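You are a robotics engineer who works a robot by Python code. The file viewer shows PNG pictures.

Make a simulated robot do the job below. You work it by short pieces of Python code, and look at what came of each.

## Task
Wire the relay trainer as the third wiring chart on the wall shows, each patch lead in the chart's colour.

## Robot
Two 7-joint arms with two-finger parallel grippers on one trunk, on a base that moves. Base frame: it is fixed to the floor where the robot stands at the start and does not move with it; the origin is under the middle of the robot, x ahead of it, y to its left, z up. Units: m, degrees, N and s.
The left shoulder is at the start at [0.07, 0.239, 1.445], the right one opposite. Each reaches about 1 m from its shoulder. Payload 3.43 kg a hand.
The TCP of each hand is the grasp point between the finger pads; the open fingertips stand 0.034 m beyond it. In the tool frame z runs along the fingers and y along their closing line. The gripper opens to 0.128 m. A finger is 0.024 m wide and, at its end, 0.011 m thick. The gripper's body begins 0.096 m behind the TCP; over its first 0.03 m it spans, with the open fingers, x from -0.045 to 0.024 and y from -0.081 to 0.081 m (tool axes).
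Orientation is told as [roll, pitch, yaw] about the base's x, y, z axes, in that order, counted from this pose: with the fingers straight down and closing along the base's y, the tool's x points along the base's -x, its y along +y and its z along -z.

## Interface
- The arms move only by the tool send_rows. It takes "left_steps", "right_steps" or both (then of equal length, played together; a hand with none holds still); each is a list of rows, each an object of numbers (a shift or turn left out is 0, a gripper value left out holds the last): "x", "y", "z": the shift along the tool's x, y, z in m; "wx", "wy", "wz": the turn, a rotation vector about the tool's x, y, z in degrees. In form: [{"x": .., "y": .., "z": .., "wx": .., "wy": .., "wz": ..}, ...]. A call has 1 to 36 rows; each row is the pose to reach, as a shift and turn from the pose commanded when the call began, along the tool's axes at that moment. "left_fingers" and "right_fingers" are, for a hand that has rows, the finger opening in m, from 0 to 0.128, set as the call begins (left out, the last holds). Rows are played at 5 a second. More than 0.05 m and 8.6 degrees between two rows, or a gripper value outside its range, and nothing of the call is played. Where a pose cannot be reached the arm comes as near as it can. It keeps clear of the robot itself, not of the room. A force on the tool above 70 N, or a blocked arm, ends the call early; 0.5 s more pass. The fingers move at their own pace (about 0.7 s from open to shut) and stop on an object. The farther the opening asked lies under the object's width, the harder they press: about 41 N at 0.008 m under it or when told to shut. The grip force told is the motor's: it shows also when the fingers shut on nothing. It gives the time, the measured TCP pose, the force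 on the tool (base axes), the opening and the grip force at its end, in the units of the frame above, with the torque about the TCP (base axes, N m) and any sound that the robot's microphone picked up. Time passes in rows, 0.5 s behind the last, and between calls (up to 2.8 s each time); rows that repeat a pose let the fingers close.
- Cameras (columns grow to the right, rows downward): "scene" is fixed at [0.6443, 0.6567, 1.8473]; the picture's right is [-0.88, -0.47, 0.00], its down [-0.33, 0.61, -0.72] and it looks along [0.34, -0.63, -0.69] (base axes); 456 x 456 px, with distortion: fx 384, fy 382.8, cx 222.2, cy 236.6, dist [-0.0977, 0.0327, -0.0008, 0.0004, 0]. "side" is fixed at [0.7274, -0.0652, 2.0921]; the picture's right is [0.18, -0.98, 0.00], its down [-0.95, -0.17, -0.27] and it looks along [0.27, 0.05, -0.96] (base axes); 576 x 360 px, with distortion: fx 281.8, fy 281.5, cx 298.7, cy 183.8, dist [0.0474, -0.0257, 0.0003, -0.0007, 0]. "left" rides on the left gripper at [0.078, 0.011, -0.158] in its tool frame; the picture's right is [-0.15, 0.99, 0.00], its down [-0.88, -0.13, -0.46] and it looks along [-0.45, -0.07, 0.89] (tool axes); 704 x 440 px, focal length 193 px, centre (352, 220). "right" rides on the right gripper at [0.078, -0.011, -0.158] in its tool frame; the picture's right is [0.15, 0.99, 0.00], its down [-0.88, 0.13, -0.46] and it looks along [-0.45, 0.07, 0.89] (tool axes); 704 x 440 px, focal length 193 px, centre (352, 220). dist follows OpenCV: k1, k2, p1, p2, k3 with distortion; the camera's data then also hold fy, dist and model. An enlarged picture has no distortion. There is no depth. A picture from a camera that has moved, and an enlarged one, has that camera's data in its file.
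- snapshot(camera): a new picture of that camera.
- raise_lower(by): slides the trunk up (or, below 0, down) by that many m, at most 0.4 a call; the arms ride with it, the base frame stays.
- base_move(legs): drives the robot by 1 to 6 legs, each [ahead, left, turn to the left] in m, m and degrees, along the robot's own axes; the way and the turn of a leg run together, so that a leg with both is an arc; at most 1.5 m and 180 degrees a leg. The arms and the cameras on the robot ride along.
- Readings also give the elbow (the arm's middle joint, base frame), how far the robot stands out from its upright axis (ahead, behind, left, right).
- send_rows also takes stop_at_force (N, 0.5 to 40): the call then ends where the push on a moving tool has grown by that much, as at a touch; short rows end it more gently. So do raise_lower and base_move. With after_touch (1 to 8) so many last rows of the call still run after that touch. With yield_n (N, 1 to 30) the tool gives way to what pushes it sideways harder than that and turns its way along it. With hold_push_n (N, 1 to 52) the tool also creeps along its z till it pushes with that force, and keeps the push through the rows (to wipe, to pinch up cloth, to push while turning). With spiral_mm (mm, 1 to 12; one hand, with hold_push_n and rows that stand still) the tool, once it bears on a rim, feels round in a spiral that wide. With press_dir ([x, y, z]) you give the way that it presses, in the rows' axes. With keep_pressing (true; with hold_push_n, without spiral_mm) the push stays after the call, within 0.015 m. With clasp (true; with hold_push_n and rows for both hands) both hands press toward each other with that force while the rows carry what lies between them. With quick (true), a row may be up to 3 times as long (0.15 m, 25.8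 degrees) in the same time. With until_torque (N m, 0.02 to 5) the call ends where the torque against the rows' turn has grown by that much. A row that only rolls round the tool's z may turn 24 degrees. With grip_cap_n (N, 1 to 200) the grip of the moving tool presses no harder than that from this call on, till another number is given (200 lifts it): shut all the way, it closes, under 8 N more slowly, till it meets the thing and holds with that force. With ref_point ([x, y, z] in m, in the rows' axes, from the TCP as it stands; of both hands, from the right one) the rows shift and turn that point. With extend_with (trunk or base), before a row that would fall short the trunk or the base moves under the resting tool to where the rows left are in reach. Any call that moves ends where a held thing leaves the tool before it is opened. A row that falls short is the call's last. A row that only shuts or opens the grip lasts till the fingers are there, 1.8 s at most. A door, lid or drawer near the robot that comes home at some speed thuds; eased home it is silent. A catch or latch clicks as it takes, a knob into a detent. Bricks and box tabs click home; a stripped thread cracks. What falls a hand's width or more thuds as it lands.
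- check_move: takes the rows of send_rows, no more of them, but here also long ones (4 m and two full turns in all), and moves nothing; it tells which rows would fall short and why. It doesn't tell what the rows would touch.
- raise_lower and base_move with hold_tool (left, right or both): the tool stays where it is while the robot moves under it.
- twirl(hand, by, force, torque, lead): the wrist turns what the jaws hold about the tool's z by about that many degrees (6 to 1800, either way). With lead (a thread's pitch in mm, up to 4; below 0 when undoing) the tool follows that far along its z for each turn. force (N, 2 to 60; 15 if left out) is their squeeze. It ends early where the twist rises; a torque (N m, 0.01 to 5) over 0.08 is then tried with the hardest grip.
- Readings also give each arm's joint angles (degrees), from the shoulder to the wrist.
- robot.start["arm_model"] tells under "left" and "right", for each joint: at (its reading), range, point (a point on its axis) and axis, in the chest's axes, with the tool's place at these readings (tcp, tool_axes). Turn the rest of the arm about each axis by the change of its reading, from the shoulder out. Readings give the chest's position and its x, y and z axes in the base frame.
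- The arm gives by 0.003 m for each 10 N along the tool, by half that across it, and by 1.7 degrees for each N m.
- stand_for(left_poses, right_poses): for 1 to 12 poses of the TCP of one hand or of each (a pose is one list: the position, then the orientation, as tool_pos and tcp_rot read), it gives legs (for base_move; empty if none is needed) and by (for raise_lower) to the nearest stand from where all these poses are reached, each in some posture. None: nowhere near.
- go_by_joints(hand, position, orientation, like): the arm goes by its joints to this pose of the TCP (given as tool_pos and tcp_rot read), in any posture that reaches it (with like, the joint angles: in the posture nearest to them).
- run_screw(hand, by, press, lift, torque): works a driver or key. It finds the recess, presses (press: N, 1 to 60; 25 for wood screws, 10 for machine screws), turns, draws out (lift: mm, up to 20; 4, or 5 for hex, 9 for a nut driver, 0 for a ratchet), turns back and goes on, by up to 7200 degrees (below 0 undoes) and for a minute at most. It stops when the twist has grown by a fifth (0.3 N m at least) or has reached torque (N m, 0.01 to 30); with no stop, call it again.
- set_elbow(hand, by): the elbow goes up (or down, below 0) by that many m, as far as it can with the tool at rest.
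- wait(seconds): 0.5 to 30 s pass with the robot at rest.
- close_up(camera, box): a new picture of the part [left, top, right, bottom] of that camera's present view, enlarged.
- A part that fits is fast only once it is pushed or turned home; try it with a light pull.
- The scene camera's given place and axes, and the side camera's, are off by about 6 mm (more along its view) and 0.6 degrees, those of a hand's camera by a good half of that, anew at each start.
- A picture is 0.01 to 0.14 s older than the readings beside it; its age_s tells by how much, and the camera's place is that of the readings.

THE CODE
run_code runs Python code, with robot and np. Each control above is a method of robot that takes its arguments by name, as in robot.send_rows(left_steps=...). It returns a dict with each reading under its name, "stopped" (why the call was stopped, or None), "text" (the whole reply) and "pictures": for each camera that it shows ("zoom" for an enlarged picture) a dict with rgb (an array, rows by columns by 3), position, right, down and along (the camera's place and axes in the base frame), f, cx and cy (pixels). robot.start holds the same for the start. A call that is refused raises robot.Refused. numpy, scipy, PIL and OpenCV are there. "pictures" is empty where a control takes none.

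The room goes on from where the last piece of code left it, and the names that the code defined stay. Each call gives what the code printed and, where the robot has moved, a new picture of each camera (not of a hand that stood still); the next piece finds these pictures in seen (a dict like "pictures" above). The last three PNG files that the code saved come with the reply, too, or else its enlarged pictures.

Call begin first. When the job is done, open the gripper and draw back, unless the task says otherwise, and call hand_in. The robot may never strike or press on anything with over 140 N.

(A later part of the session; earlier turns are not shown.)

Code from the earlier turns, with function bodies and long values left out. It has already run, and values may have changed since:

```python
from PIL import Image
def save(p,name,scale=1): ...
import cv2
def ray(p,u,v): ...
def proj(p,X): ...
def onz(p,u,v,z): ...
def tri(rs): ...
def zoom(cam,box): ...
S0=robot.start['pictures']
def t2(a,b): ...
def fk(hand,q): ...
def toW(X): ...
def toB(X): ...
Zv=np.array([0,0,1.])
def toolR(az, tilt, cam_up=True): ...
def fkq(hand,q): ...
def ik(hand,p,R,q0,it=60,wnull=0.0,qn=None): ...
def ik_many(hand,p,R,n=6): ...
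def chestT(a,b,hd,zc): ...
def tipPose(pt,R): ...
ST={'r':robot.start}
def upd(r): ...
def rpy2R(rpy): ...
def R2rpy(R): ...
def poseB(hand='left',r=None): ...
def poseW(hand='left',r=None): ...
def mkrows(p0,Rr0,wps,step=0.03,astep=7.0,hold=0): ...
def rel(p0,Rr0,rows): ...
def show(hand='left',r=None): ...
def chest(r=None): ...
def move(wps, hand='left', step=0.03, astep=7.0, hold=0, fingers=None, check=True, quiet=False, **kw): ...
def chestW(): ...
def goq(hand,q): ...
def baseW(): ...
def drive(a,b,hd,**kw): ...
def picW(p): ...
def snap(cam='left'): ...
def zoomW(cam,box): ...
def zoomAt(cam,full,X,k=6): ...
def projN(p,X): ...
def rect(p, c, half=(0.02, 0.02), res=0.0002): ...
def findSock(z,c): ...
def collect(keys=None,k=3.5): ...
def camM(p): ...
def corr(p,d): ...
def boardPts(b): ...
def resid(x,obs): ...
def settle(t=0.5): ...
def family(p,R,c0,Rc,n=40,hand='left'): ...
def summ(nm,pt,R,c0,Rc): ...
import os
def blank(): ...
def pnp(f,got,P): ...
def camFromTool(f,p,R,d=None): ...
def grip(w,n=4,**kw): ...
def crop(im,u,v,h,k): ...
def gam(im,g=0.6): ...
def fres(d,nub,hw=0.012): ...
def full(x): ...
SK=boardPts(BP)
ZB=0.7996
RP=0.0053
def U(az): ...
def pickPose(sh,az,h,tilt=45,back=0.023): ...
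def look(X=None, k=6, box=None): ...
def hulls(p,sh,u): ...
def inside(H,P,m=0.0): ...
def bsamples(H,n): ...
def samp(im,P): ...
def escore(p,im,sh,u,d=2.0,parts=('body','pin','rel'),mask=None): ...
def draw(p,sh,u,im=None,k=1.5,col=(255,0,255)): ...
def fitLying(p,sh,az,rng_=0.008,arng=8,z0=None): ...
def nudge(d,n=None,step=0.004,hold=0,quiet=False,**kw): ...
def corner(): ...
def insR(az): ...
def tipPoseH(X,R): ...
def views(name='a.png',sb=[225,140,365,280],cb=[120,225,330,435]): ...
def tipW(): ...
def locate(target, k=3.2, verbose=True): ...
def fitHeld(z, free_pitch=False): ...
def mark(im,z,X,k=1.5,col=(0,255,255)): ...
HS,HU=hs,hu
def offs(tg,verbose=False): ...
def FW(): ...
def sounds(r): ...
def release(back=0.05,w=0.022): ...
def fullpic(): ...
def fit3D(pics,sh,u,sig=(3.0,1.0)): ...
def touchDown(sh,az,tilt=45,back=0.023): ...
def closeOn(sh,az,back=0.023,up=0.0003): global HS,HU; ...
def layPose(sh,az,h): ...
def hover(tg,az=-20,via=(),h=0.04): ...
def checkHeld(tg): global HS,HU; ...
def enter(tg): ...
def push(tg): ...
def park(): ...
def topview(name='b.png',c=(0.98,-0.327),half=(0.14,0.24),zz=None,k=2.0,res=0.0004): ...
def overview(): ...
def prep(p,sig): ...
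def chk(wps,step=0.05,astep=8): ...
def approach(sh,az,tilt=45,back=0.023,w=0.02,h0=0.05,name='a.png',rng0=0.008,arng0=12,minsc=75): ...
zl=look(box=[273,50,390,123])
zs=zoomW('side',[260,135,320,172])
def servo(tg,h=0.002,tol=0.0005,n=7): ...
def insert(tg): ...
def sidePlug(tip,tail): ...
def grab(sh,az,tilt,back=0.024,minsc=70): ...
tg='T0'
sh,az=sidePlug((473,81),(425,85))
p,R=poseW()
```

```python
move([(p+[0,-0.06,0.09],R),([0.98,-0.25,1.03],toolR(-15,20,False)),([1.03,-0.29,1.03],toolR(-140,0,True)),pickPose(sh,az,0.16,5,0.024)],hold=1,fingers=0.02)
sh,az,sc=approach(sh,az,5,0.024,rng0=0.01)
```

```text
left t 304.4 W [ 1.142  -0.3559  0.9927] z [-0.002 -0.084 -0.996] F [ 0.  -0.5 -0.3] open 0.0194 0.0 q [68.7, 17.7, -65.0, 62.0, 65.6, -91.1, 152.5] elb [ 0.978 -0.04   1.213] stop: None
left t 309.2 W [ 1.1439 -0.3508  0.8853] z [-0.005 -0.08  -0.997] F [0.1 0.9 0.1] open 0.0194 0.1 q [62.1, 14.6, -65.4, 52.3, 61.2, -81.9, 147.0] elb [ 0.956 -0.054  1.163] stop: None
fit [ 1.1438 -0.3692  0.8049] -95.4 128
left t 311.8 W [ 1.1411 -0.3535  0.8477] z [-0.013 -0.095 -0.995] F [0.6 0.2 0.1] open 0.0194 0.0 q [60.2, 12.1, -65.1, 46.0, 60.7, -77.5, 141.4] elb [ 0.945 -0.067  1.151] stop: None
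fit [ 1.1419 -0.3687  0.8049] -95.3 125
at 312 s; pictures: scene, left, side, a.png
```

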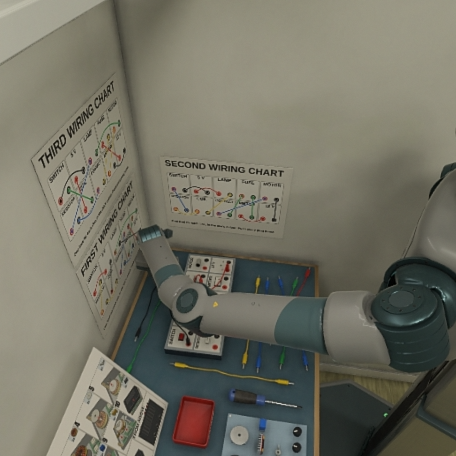

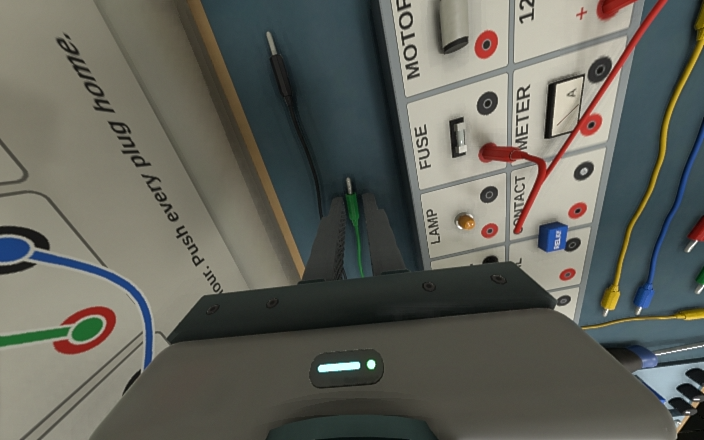

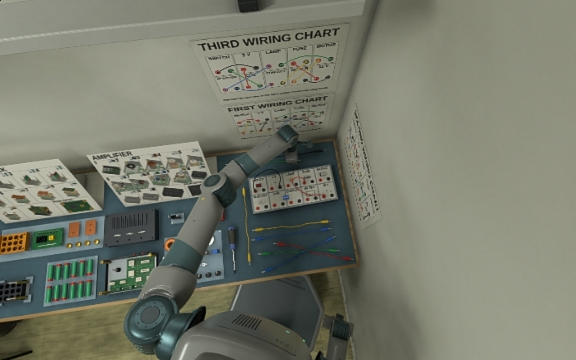

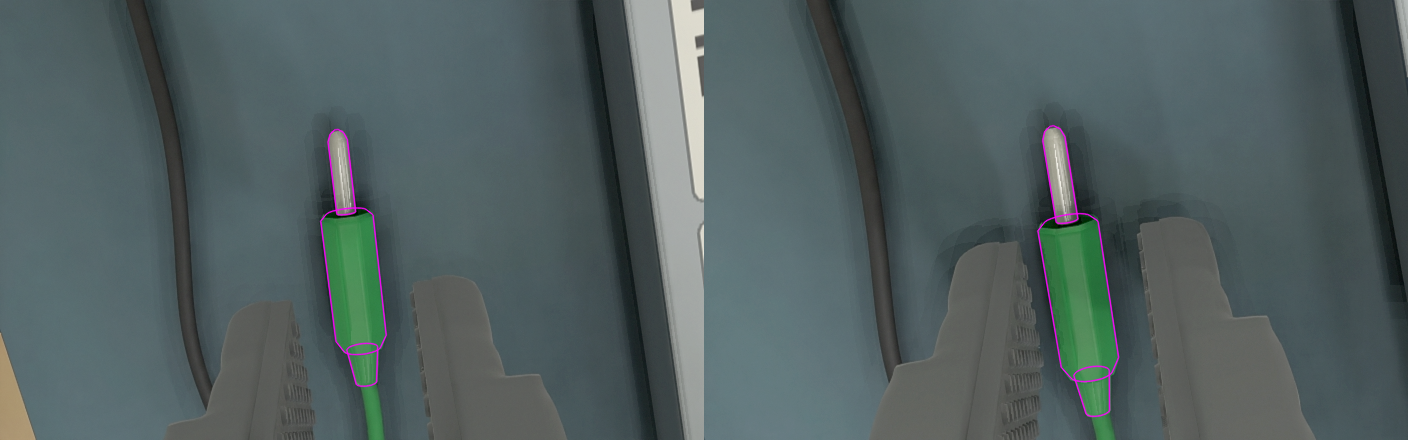

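```python
def lay(new,naz,via=(),w=0.02):
    r=move(list(via)+[layPose(new,naz,0.015),layPose(new,naz,0.005)],step=0.008,stop_at_force=5,quiet=True); assert not r['stopped']
    r=nudge([0,0,-0.010],step=0.001,stop_at_force=3,quiet=True); nudge([0,0,0.0005],quiet=True); print('laid, corner h',round((corner()[2]-ZB)*1000,1),bool(r['stopped']))
    grip(w); nudge([0,0,0.05],step=0.012,quiet=True)
sh,az=grab(sh,az,5,0.024)
nudge([0,0,0.025],step=0.008)
a0,b0,h0=baseW(); drive(a0+0.04,b0,h0,hold_tool='left'); show(); show('right')
sh=np.array([1.137,-0.475,ZB+RP]); az=-90
lay(sh,az)
move([pickPose(sh,az,0.08,45)],hold=1)
sh,az,sc=approach(sh,az,45)
```

```text
touch True corner h mm -0.8 behind 23.7 side -0.6 az -95.4 sc 123
closed 0.0096 40.3 HS [0.0122 0.     0.0299] HU [0.9963 0.     0.0854]
left t 319.2 W [ 1.1454 -0.3556  0.8608] z [-0.008 -0.085 -0.996] F [ 0.2 -0.2 -0.1] open 0.0096 40.4 q [60.9, 12.1, -64.5, 46.6, 59.9, -79.1, 142.3] elb [ 0.945 -0.068  1.156] stop: None
base [  0.45   -0.123 -28.   ] None
left t 320.8 W [ 1.1452 -0.3555  0.8604] z [-0.006 -0.085 -0.996] F [ 0.1 -0.3  0.1] open 0.0096 40.8 q [57.6, 15.5, -64.6, 59.5, 57.9, -82.1, 150.6] elb [ 0.985 -0.039  1.138] stop: None
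right t 320.8 W [ 0.4266 -0.4359  0.618 ] z [-0.028 -0.056 -0.998] F [-0.6 -0.1 -0.5] open 0.0199 0.1 q [-40.2, 6.1, -0.5, 109.8, 0.8, -69.5, 0.8] elb [ 0.156 -0.291  1.005] stop: None
laid, corner h 0.8 True
left t 333.8 W [ 1.1362 -0.4361  0.9118] z [-0.002 -0.708 -0.706] F [ 0.2 -0.1  0.3] open 0.0194 0.0 q [45.0, 19.1, -46.2, 71.0, 67.0, -56.4, 144.2] elb [0.951 0.014 1.074] stop: None
left t 335.4 W [ 1.1369 -0.437   0.8809] z [ 0.003 -0.707 -0.707] F [-0.3  0.1 -0.6] open 0.0194 0.0 q [43.7, 17.7, -46.1, 67.2, 67.2, -54.0, 140.4] elb [0.943 0.01  1.064] stop: None
fit [ 1.138  -0.4757  0.8049] -90.7 126
left t 338.1 W [ 1.1393 -0.4366  0.8457] z [-0.013 -0.706 -0.708] F [1.  1.1 0.3] open 0.0194 0.2 q [42.8, 15.5, -45.4, 60.2, 70.0, -51.9, 132.5] elb [ 0.933 -0.004  1.056] stop: None
fit [ 1.1388 -0.4764  0.8049] -90.9 124
at 339 s; pictures: scene, right, left, side, a.png
```

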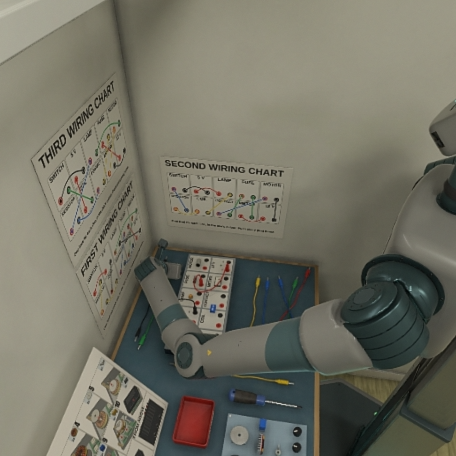

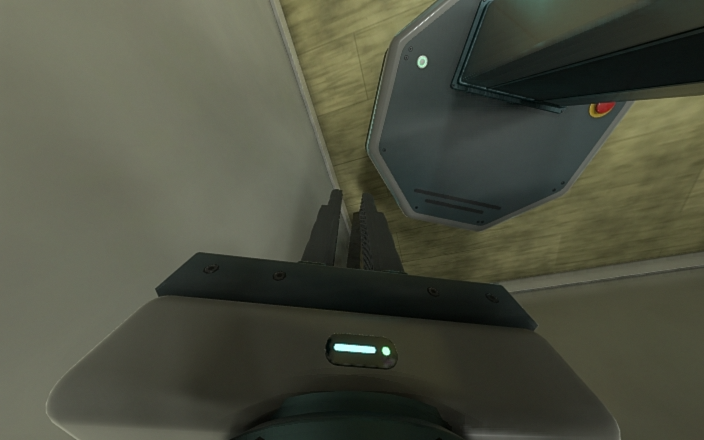

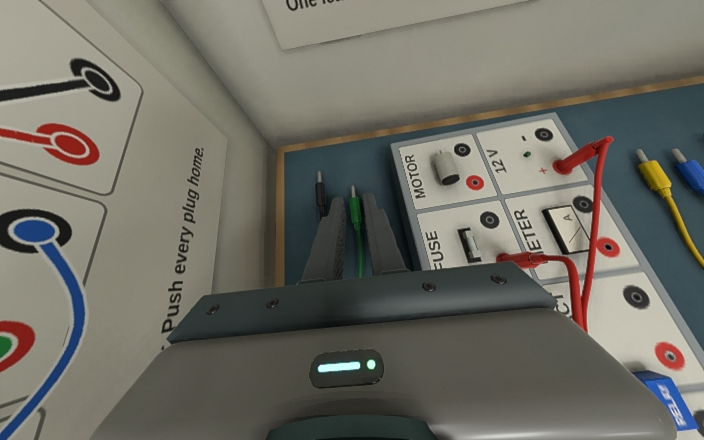

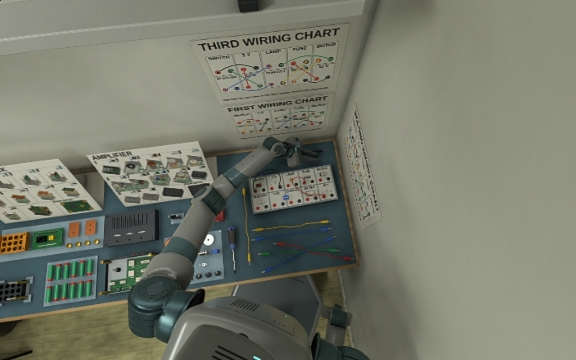

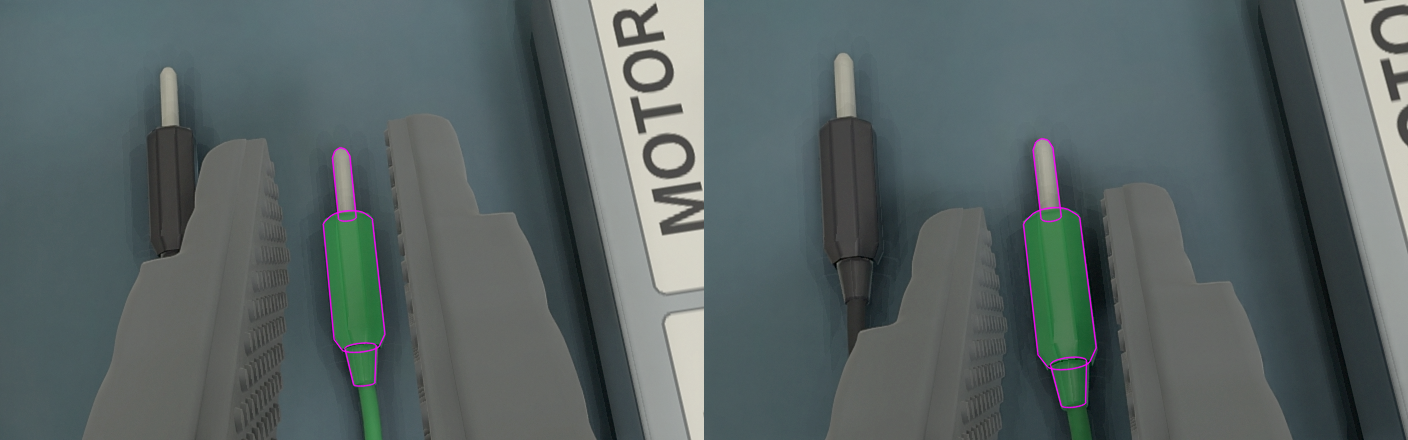

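```python
sh,az=grab(sh,az,45)
nudge([0,0,0.04],step=0.01)
move([tipPoseH([1.135,-0.44,0.97],toolR(-100,30,True)),tipPoseH([1.125,-0.35,1.05],toolR(-140,5,True)),tipPoseH([1.11,-0.38,1.09],insR(-25))],step=0.02,astep=6,hold=1); settle(1.5)
def dangle(name='a.png'):
    global zl,zs
    X=tipW()+[0.02,0,-0.16]
    zl=look(X,3); zs=zoomAt('side',picW(S0['side']),X+[0,0,0.05],5)
    Image.fromarray(np.hstack([gam(zl['rgb'],0.7),gam(cv2.resize(zs['rgb'],(704,440)),0.7)])).save(name)
def dangPos(a,b):
    X,e=tri([ray(zl,*a),ray(zs,(b[0]-704)*zs['rgb'].shape[1]/704,b[1]*zs['rgb'].shape[0]/440)]); print('tail',X,np.round(e,4),'rel',X-tipW()); return X-tipW()-[0,0,0.055]
dangle()
```

```text
touch True corner h mm 0.7 behind 22.8 side -0.1 az -90.8 sc 126
closed 0.0095 41.0 HS [0.0078 0.     0.0479] HU [0.7083 0.     0.7059]
left t 345.1 W [ 1.1393 -0.4345  0.8724] z [-0.008 -0.707 -0.707] F [-0.3  0.2 -0.3] open 0.0095 41.1 q [43.7, 17.4, -46.1, 65.2, 68.6, -53.7, 137.9] elb [0.94  0.007 1.065] stop: None
left t 351.7 W [ 1.0841 -0.3665  1.1465] z [ 0.64  -0.304 -0.706] F [-0.2 -0.8 -0.8] open 0.0095 41.1 q [83.5, 27.6, -87.3, 115.9, 39.6, -92.0, 89.0] elb [1.049 0.023 1.305] stop: None
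at 354 s; pictures: scene, left, side, a.png
```

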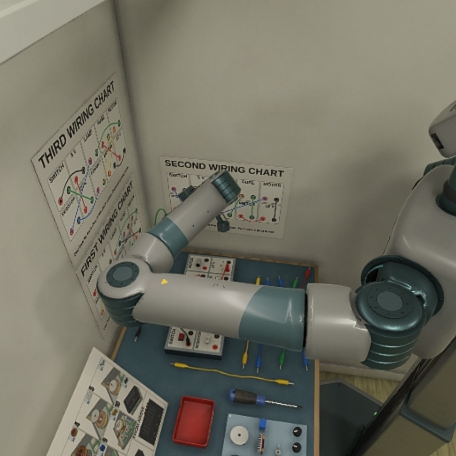

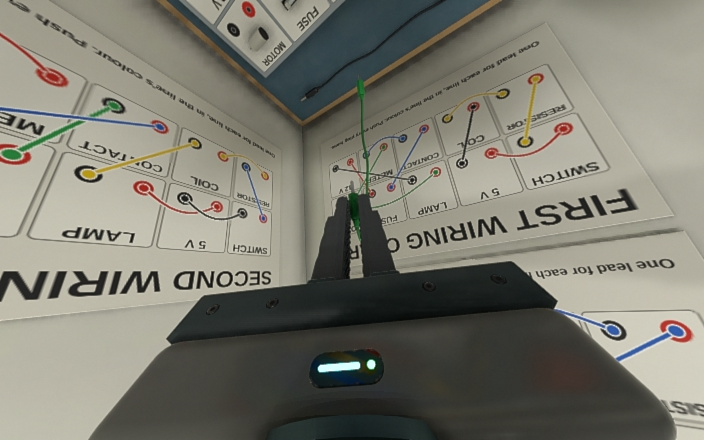

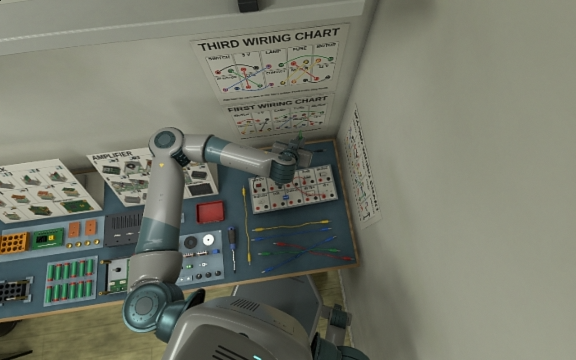

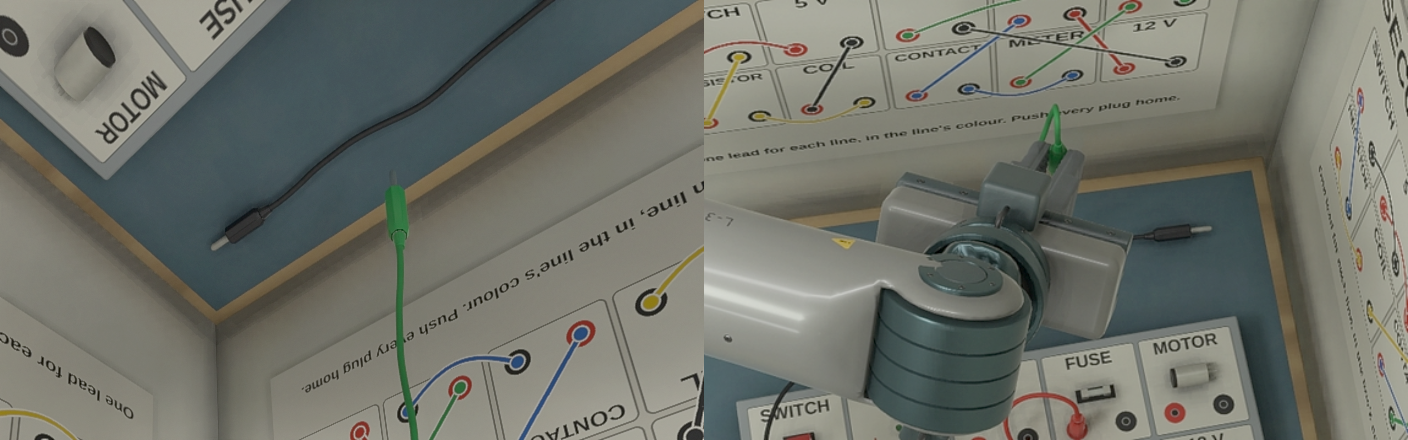

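```python
X=onz(zl,401,250,tipW()[2]-0.154); print(X-tipW()); dang=X-tipW()-[0,0,0.055]
land=np.array([1.137,-0.515,ZB]); t0_=land-dang; print(t0_)
Ri=insR(-25)
move([tipPoseH(t0_+[0,0,0.05],Ri)],step=0.015,hold=3); settle(2)
move([tipPoseH(t0_+[0,0,0.005],Ri),tipPoseH(t0_+[0,0.03,-0.012],Ri),tipPoseH(t0_+[0,0.09,-0.05],Ri),tipPoseH([1.085,-0.38,0.915],Ri),tipPoseH([1.06,-0.35,0.905],insR(-10))],step=0.012,hold=1); settle()
views('b.png')
z=look(SK['T5']+[0,0,0.03],3); im=draw(z,tipW()+[0,0,0.017],-Zv); mark(im,z,SK['T5'],col=(0,255,0)); Image.fromarray(im).save('a.png')
```

```text
[ 0.0443  0.0139 -0.154 ]
[ 1.0927 -0.5289  1.0086]
left t 357.8 W [ 1.0656 -0.5202  1.115 ] z [ 0.642 -0.305 -0.703] F [ 0.9  0.7 -0.9] open 0.0095 41.1 q [81.3, 7.6, -89.3, 92.0, 35.9, -87.8, 88.2] elb [ 1.01  -0.122  1.29 ] stop: None
left t 365.6 W [ 1.0323 -0.3426  0.9615] z [ 0.7   -0.118 -0.705] F [0.1 0.2 0.2] open 0.0095 41.2 q [65.6, 20.7, -96.5, 110.9, 20.6, -100.8, 108.7] elb [ 1.009 -0.012  1.176] stop: None
at 366 s; pictures: scene, left, side, b.png, a.png
```

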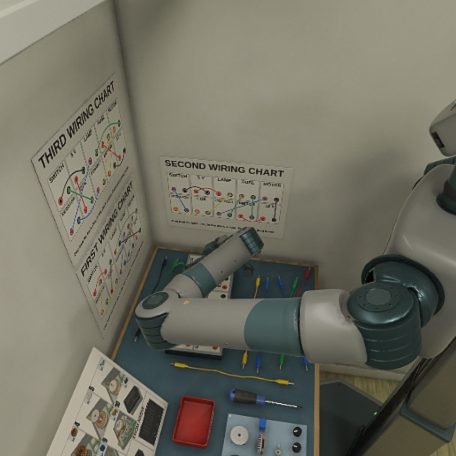

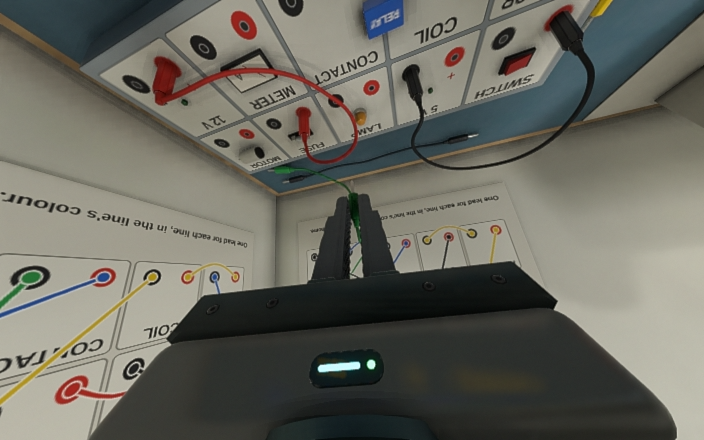

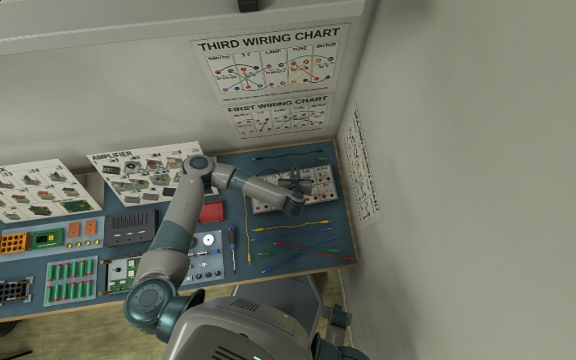

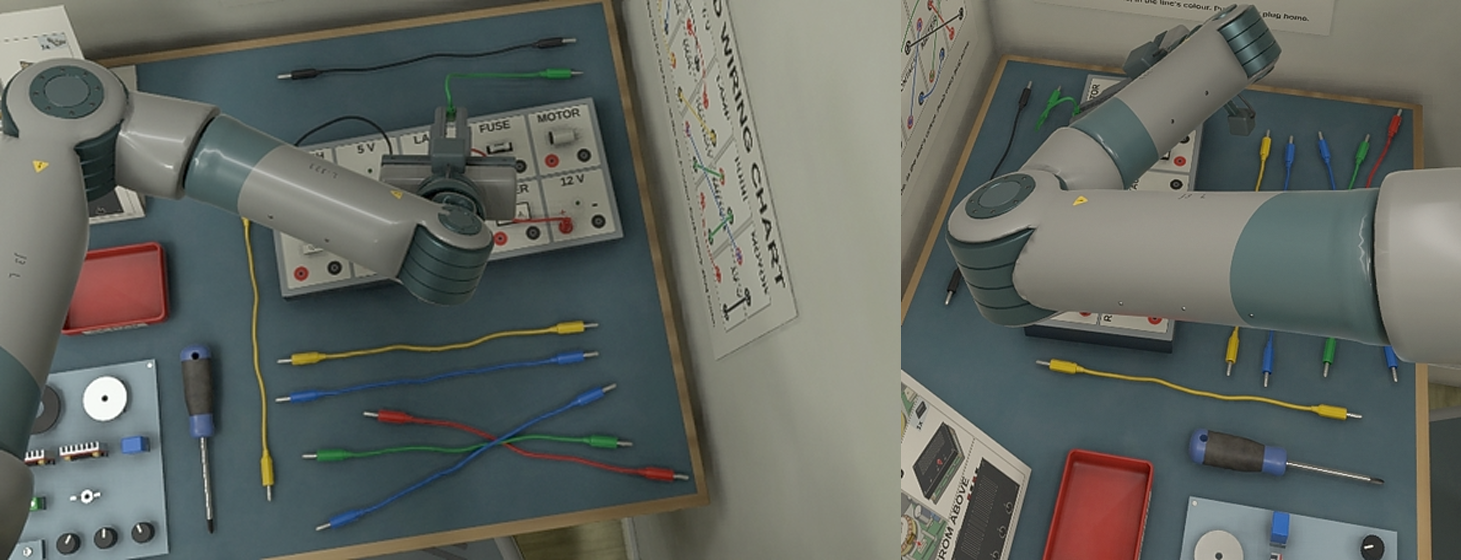

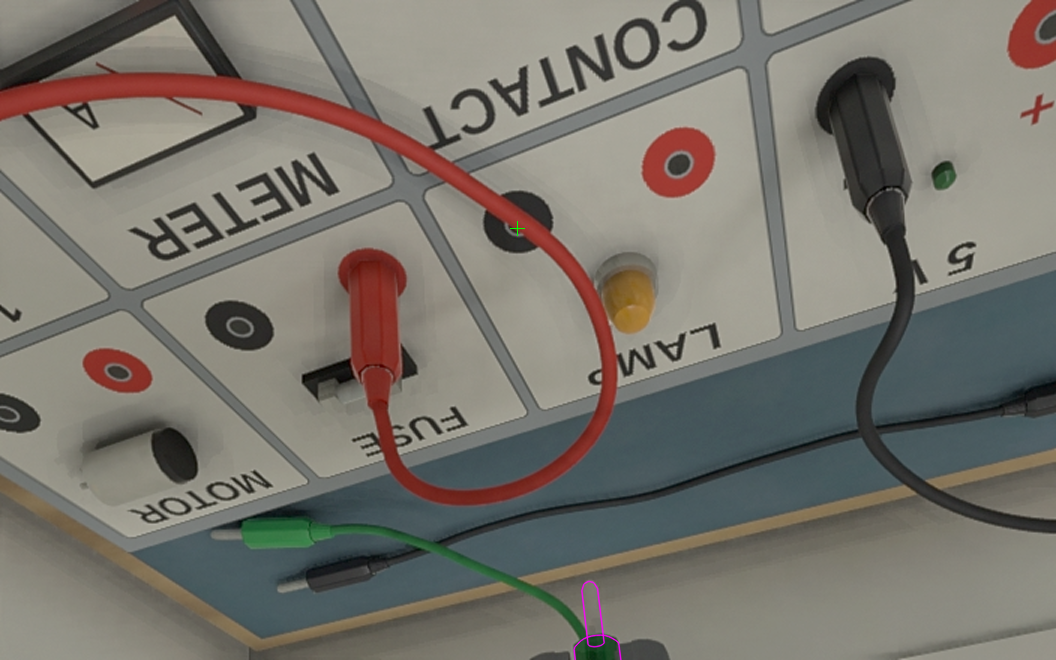

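```python
tg='T5'; Ri=insR(-8)
move([tipPoseH([1.04,-0.305,0.915],Ri),tipPoseH([1.018,-0.305,0.90],Ri)],step=0.012)
r=move([tipPoseH([1.018,-0.305,0.846],Ri)],step=0.005,stop_at_force=4); assert not r['stopped']
z=look(tipW()+[0,0,0.02],3.5); p,R=poseW(); Image.fromarray(draw(z,p+R@HS,R@HU)).save('b.png')
r=move([tipPoseH(SK[tg]+[0,0,0.009],Ri)],step=0.005,stop_at_force=4); settle(); checkHeld(tg)
```

```text
left t 367.8 W [ 0.9892 -0.3017  0.9573] z [ 0.702 -0.1   -0.705] F [ 0.3  0.4 -1. ] open 0.0095 41.5 q [62.5, 22.4, -97.7, 119.5, 18.2, -108.5, 113.4] elb [1.006 0.006 1.158] stop: None
left t 370.5 W [ 0.9898 -0.3     0.9012] z [ 0.703 -0.098 -0.705] F [-0.2 -0.3 -0.4] open 0.0095 40.5 q [58.9, 22.1, -101.2, 113.8, 13.6, -103.1, 115.0] elb [0.992 0.008 1.132] stop: None
left t 372.8 W [ 0.9896 -0.3417  0.9004] z [ 0.7   -0.097 -0.707] F [-1.1  0.6 -0.3] open 0.0095 40.7 q [59.2, 17.2, -99.9, 107.7, 15.0, -101.9, 113.8] elb [ 0.982 -0.029  1.129] stop: None
held fit [0.35 0.08 0.33] 33.6 opening 0.0095
rings ['T4', 'T5', 'B6', 'T7', 'T8'] rms px 0.1 tip err mm [ 1.77 -0.88 -0.27] rot [-0.06 -0.06 -0.15]
tip - socket [ 1.97 -0.92  8.99]
at 373 s; pictures: scene, left, side, b.png, a.png
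```

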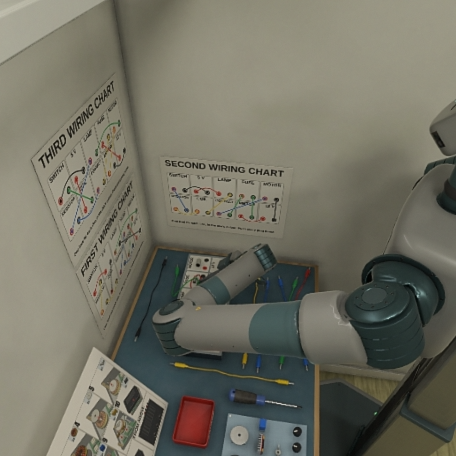

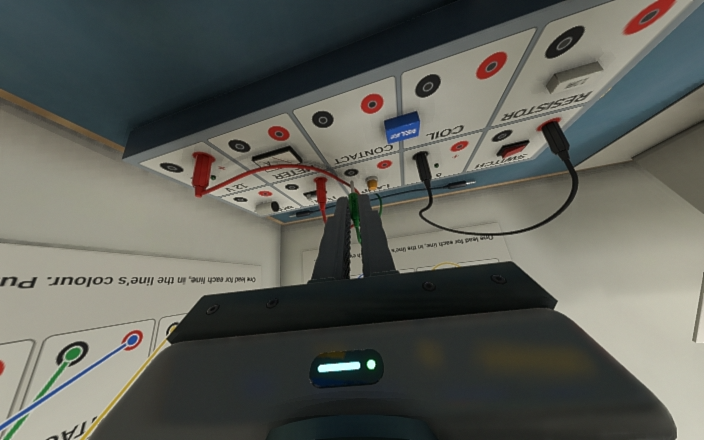

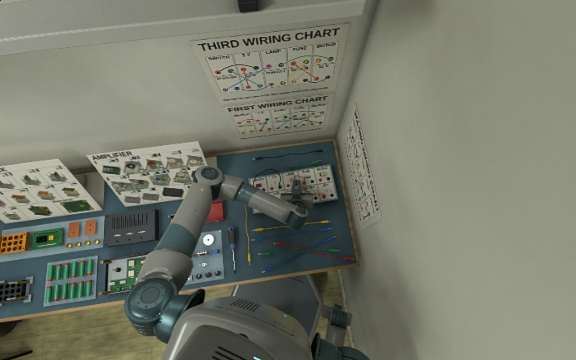

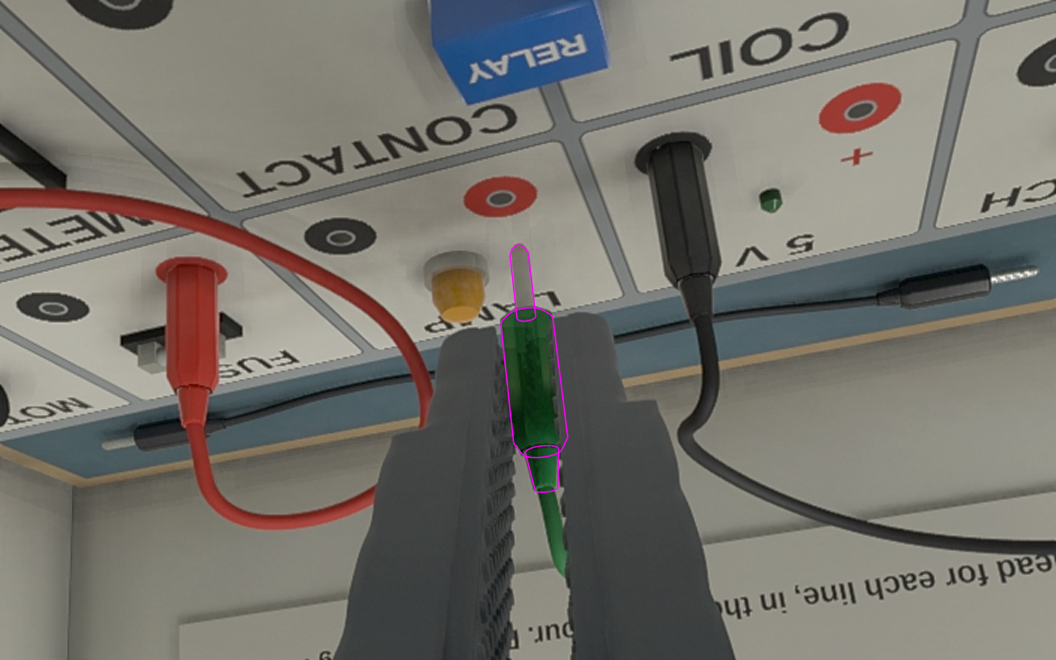

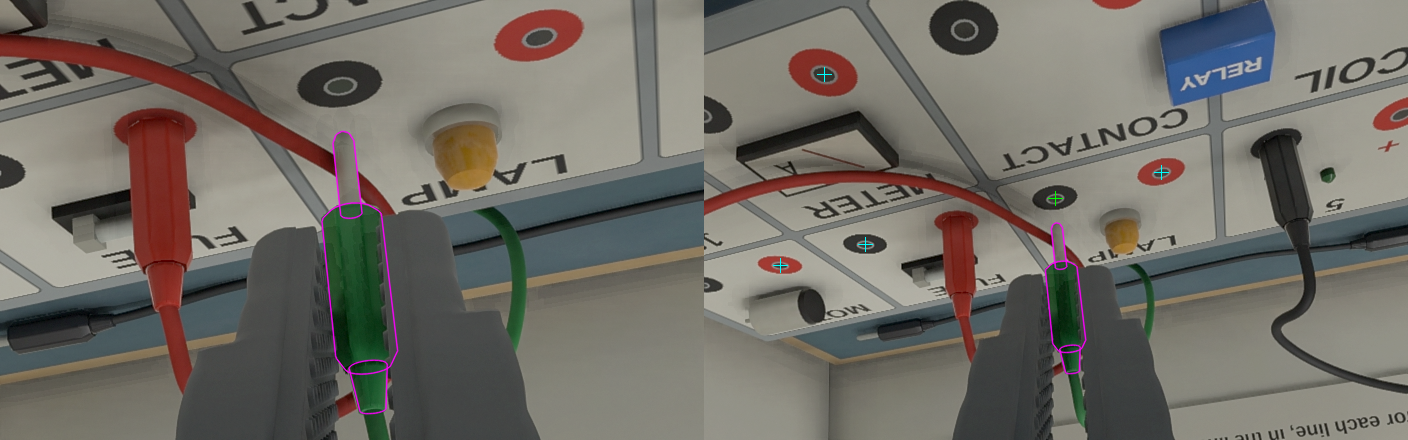

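```python
e=enter(tg); os.replace('a.png','b.png')
if e[2]<-0.0035:
    nudge([0,0,-0.006],step=0.001,hold=2); e,q,dt=offs(tg); print(e*1000)
    z=look(tipW()+[0,0,0.018],6); Image.fromarray(gam(z['rgb'],0.7)).resize((1056,660),Image.BICUBIC).save('a.png')
```

```text
servo [(2.0, -0.9, 9.0), (0.2, -0.6, 2.7)]
entered [ 0.34  0.   -5.2 ] [ 1.3 -0.2  1.1] 
left t 378.1 W [ 0.9889 -0.3403  0.8796] z [ 0.707 -0.098 -0.701] F [0.6 0.9 4.4] open 0.0095 41.2 q [58.1, 16.8, -101.5, 105.7, 13.4, -100.3, 114.9] elb [ 0.979 -0.029  1.122] stop: None
[  0.3974   0.0043 -10.8576]
at 378 s; pictures: scene, left, side, b.png, a.png
```

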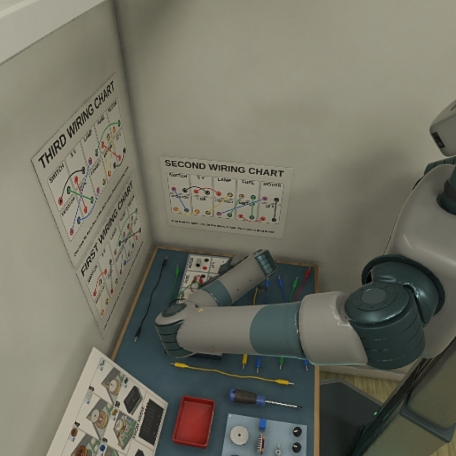

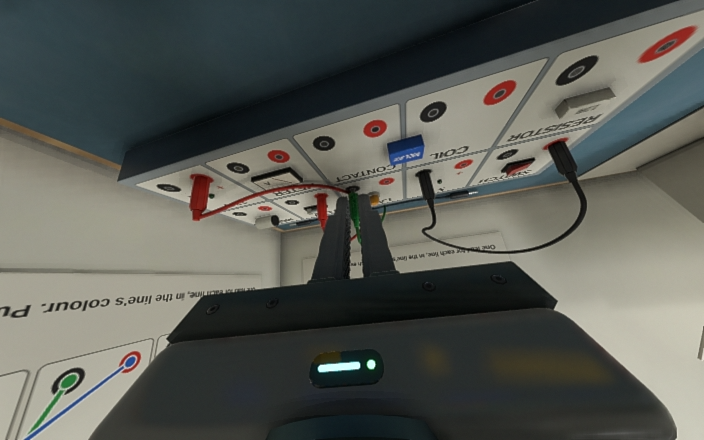

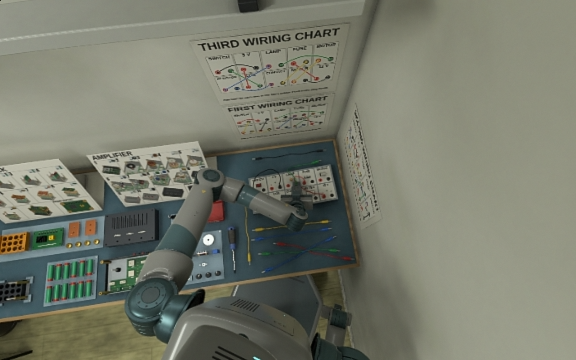

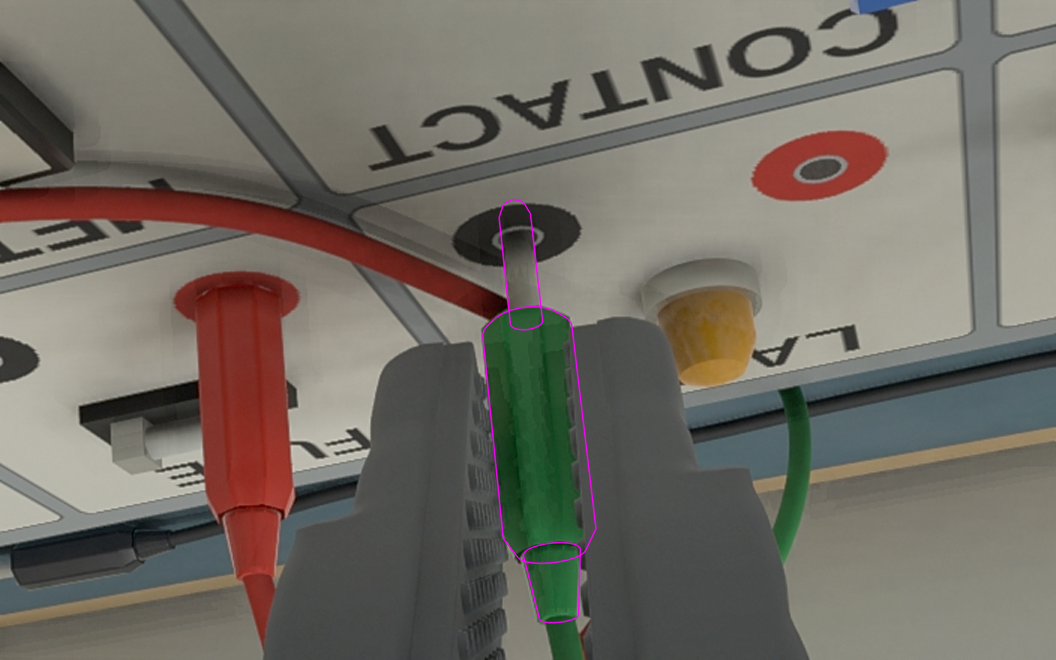

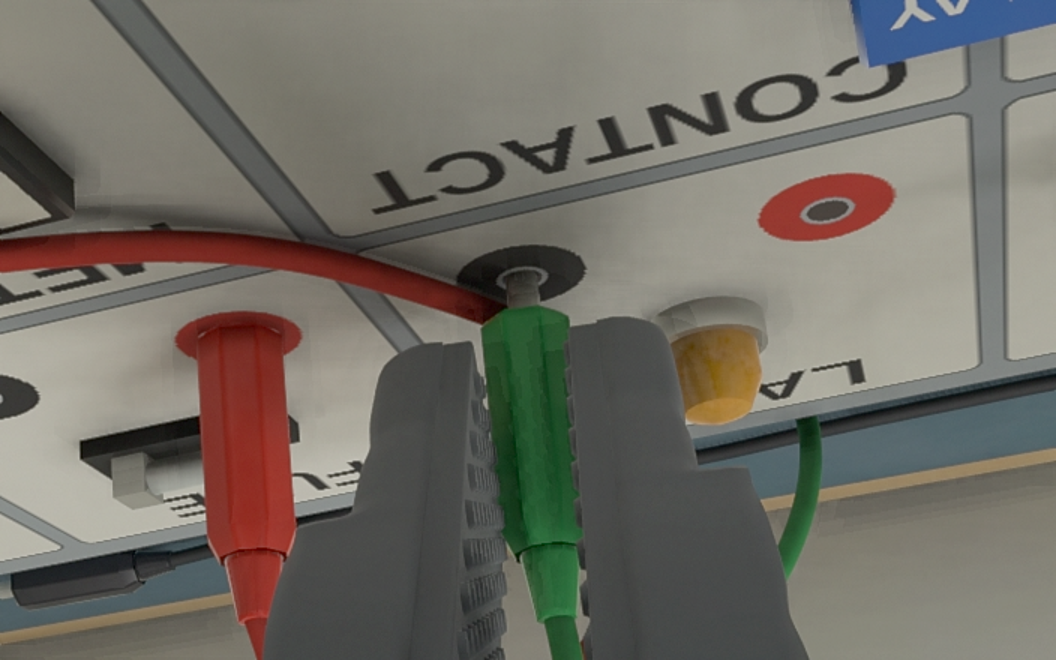

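```python
nudge([0,0,0.02],step=0.002,hold=1); nudge([0.004,-0.002,0.022],step=0.004,hold=2); settle()
z=look(SK[tg]+[0,0,0.03],3.5); p,R=poseW(); im=draw(z,p+R@HS,R@HU); mark(im,z,SK[tg],col=(0,255,0)); Image.fromarray(im).save('a.png')
z=zoomAt('side',picW(S0['side']),SK[tg],6); Image.fromarray(gam(z['rgb'],0.8)).resize((960,597),Image.BICUBIC).save('b.png'); print(tipW()-SK[tg])
```

```text
left t 380.5 W [ 0.9889 -0.3409  0.898 ] z [ 0.7   -0.097 -0.707] F [ 0.3 -0.3  0. ] open 0.0095 41.0 q [59.1, 17.3, -100.0, 107.9, 14.8, -102.1, 113.9] elb [ 0.982 -0.024  1.127] stop: None
left t 382.1 W [ 0.9947 -0.3426  0.9227] z [ 0.7   -0.098 -0.707] F [ 0.6 -0.4  0. ] open 0.0095 41.2 q [61.1, 17.5, -98.9, 109.8, 17.0, -103.6, 113.3] elb [ 0.989 -0.03   1.143] stop: None
[ 0.005  -0.0015  0.0314]
at 383 s; pictures: scene, left, side, a.png, b.png
```

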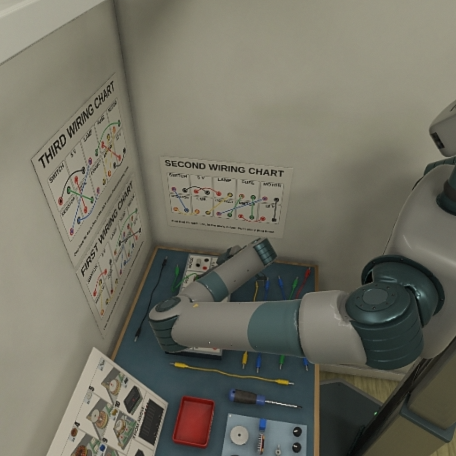

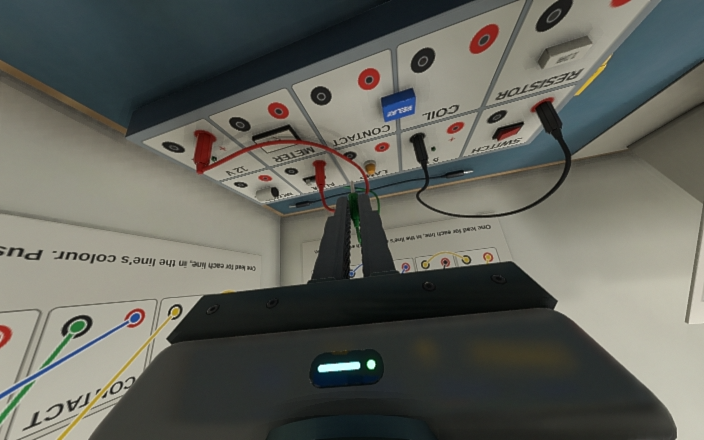

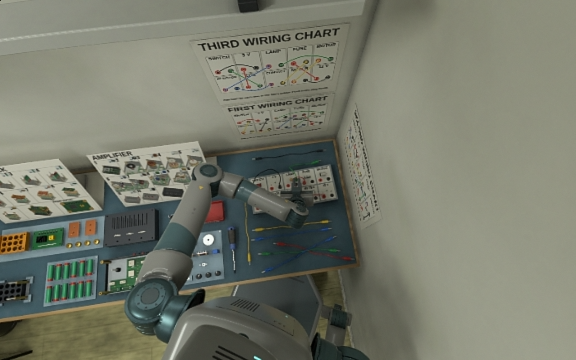

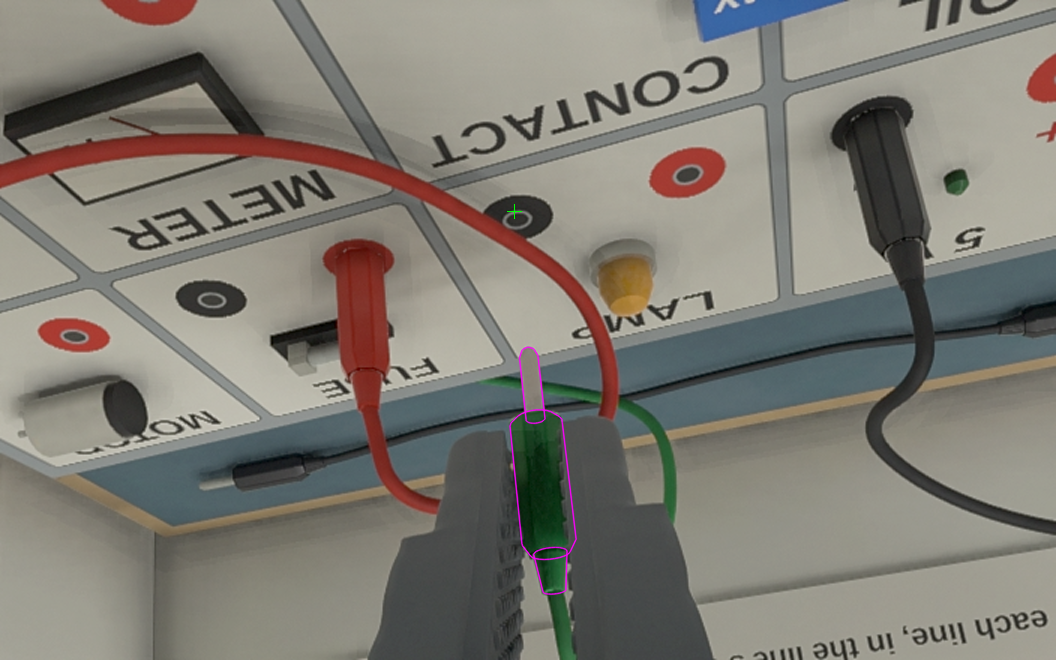

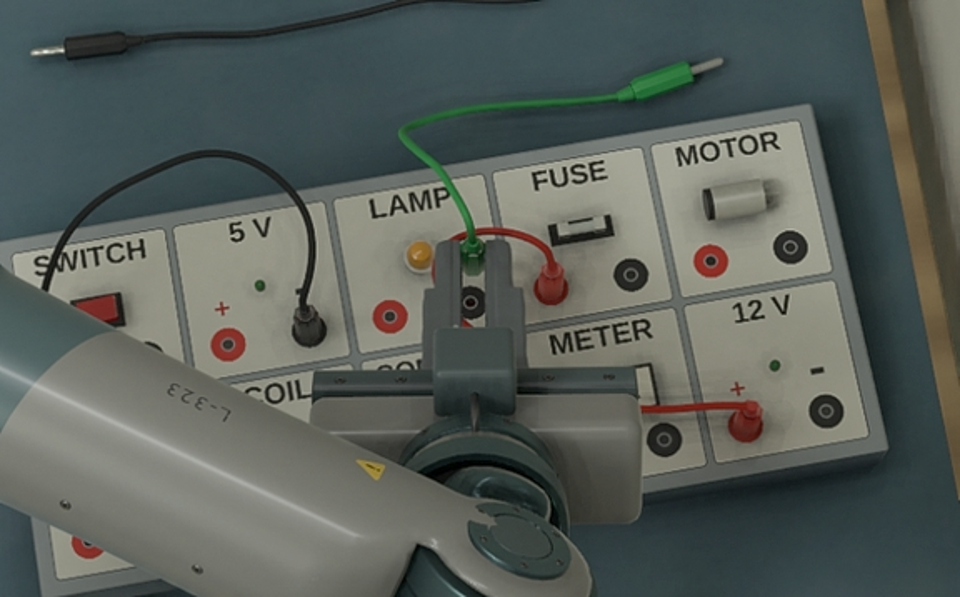

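```python
r=move([tipPoseH(SK[tg]+[0.001,0,0.009],Ri)],step=0.004,stop_at_force=4); settle(); checkHeld(tg)
```

```text
left t 384.3 W [ 0.9888 -0.3413  0.8962] z [ 0.702 -0.098 -0.706] F [ 0.1 -0.4  0.5] open 0.0095 41.2 q [59.3, 17.0, -100.5, 107.7, 15.0, -101.9, 114.4] elb [ 0.982 -0.027  1.131] stop: None
held fit [-0.51  0.    0.07] 31.5 opening 0.0095
rings ['T4', 'B5', 'B6', 'T7', 'T8'] rms px 0.05 tip err mm [ 0.64 -0.78  1.34] rot [ 0.01 -0.08  0.01]
tip - socket [-0.25 -0.69  6.71]
at 385 s; pictures: scene, left, side, a.png
```

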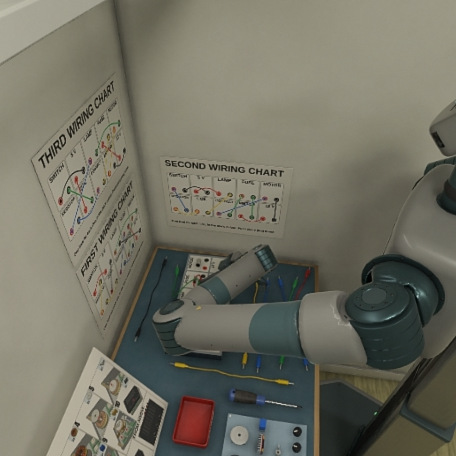

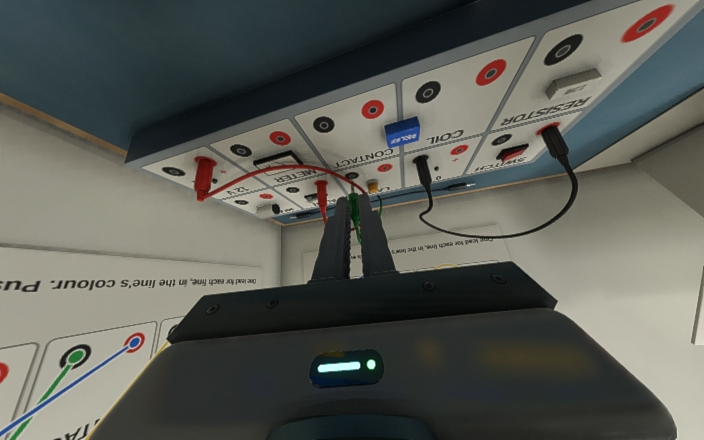

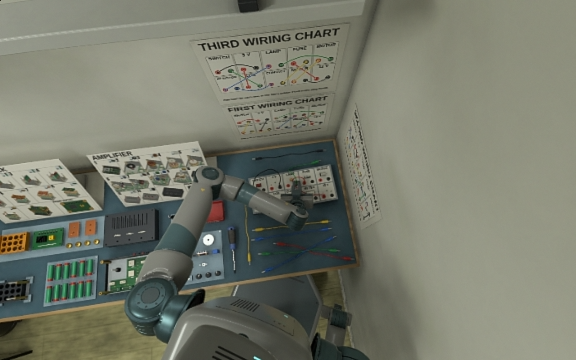

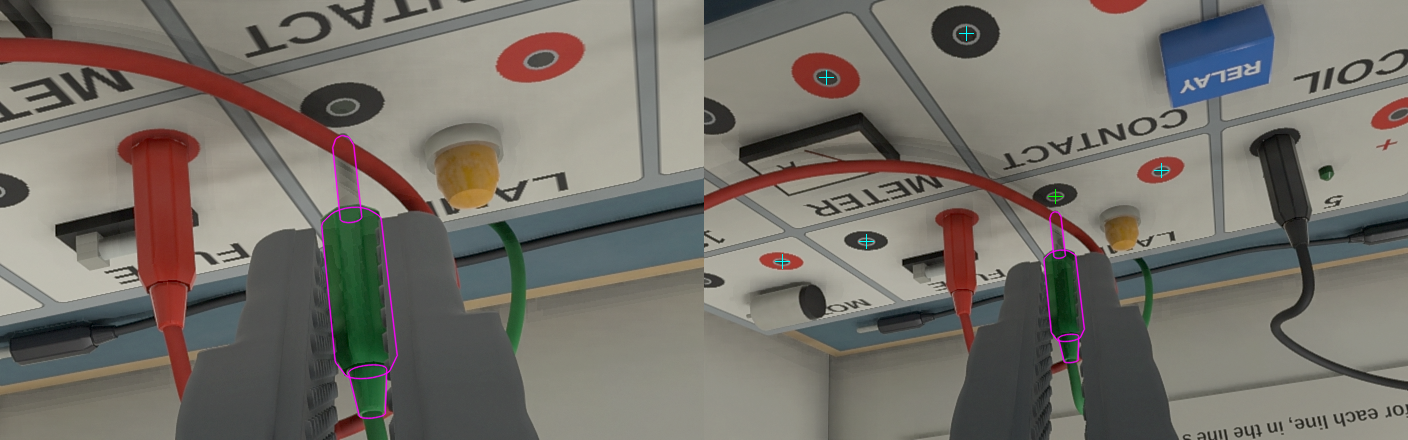

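```python
HS=HS+HU*0.0005
e=enter(tg); os.replace('a.png','b.png')
if e[2]<-0.0035:
    nudge([0,0,-0.006],step=0.001,hold=2); e,q,dt=offs(tg); print(e*1000)
    z=look(tipW()+[0,0,0.018],6); Image.fromarray(gam(z['rgb'],0.7)).resize((1056,660),Image.BICUBIC).save('a.png')
```

```text
servo [(-0.2, -0.7, 6.2), (0.8, -0.2, 2.1)]
entered [ 0.43  0.08 -4.22] [-0.9 -0.8  1. ] 
left t 389.4 W [ 0.9884 -0.3413  0.8815] z [ 0.705 -0.099 -0.702] F [ 0.7 -0.9  2.2] open 0.0095 40.9 q [57.9, 16.9, -101.1, 105.8, 13.3, -100.4, 114.6] elb [ 0.979 -0.026  1.123] stop: None
[  0.4278   0.0953 -10.0485]
at 389 s; pictures: scene, left, side, b.png, a.png
```

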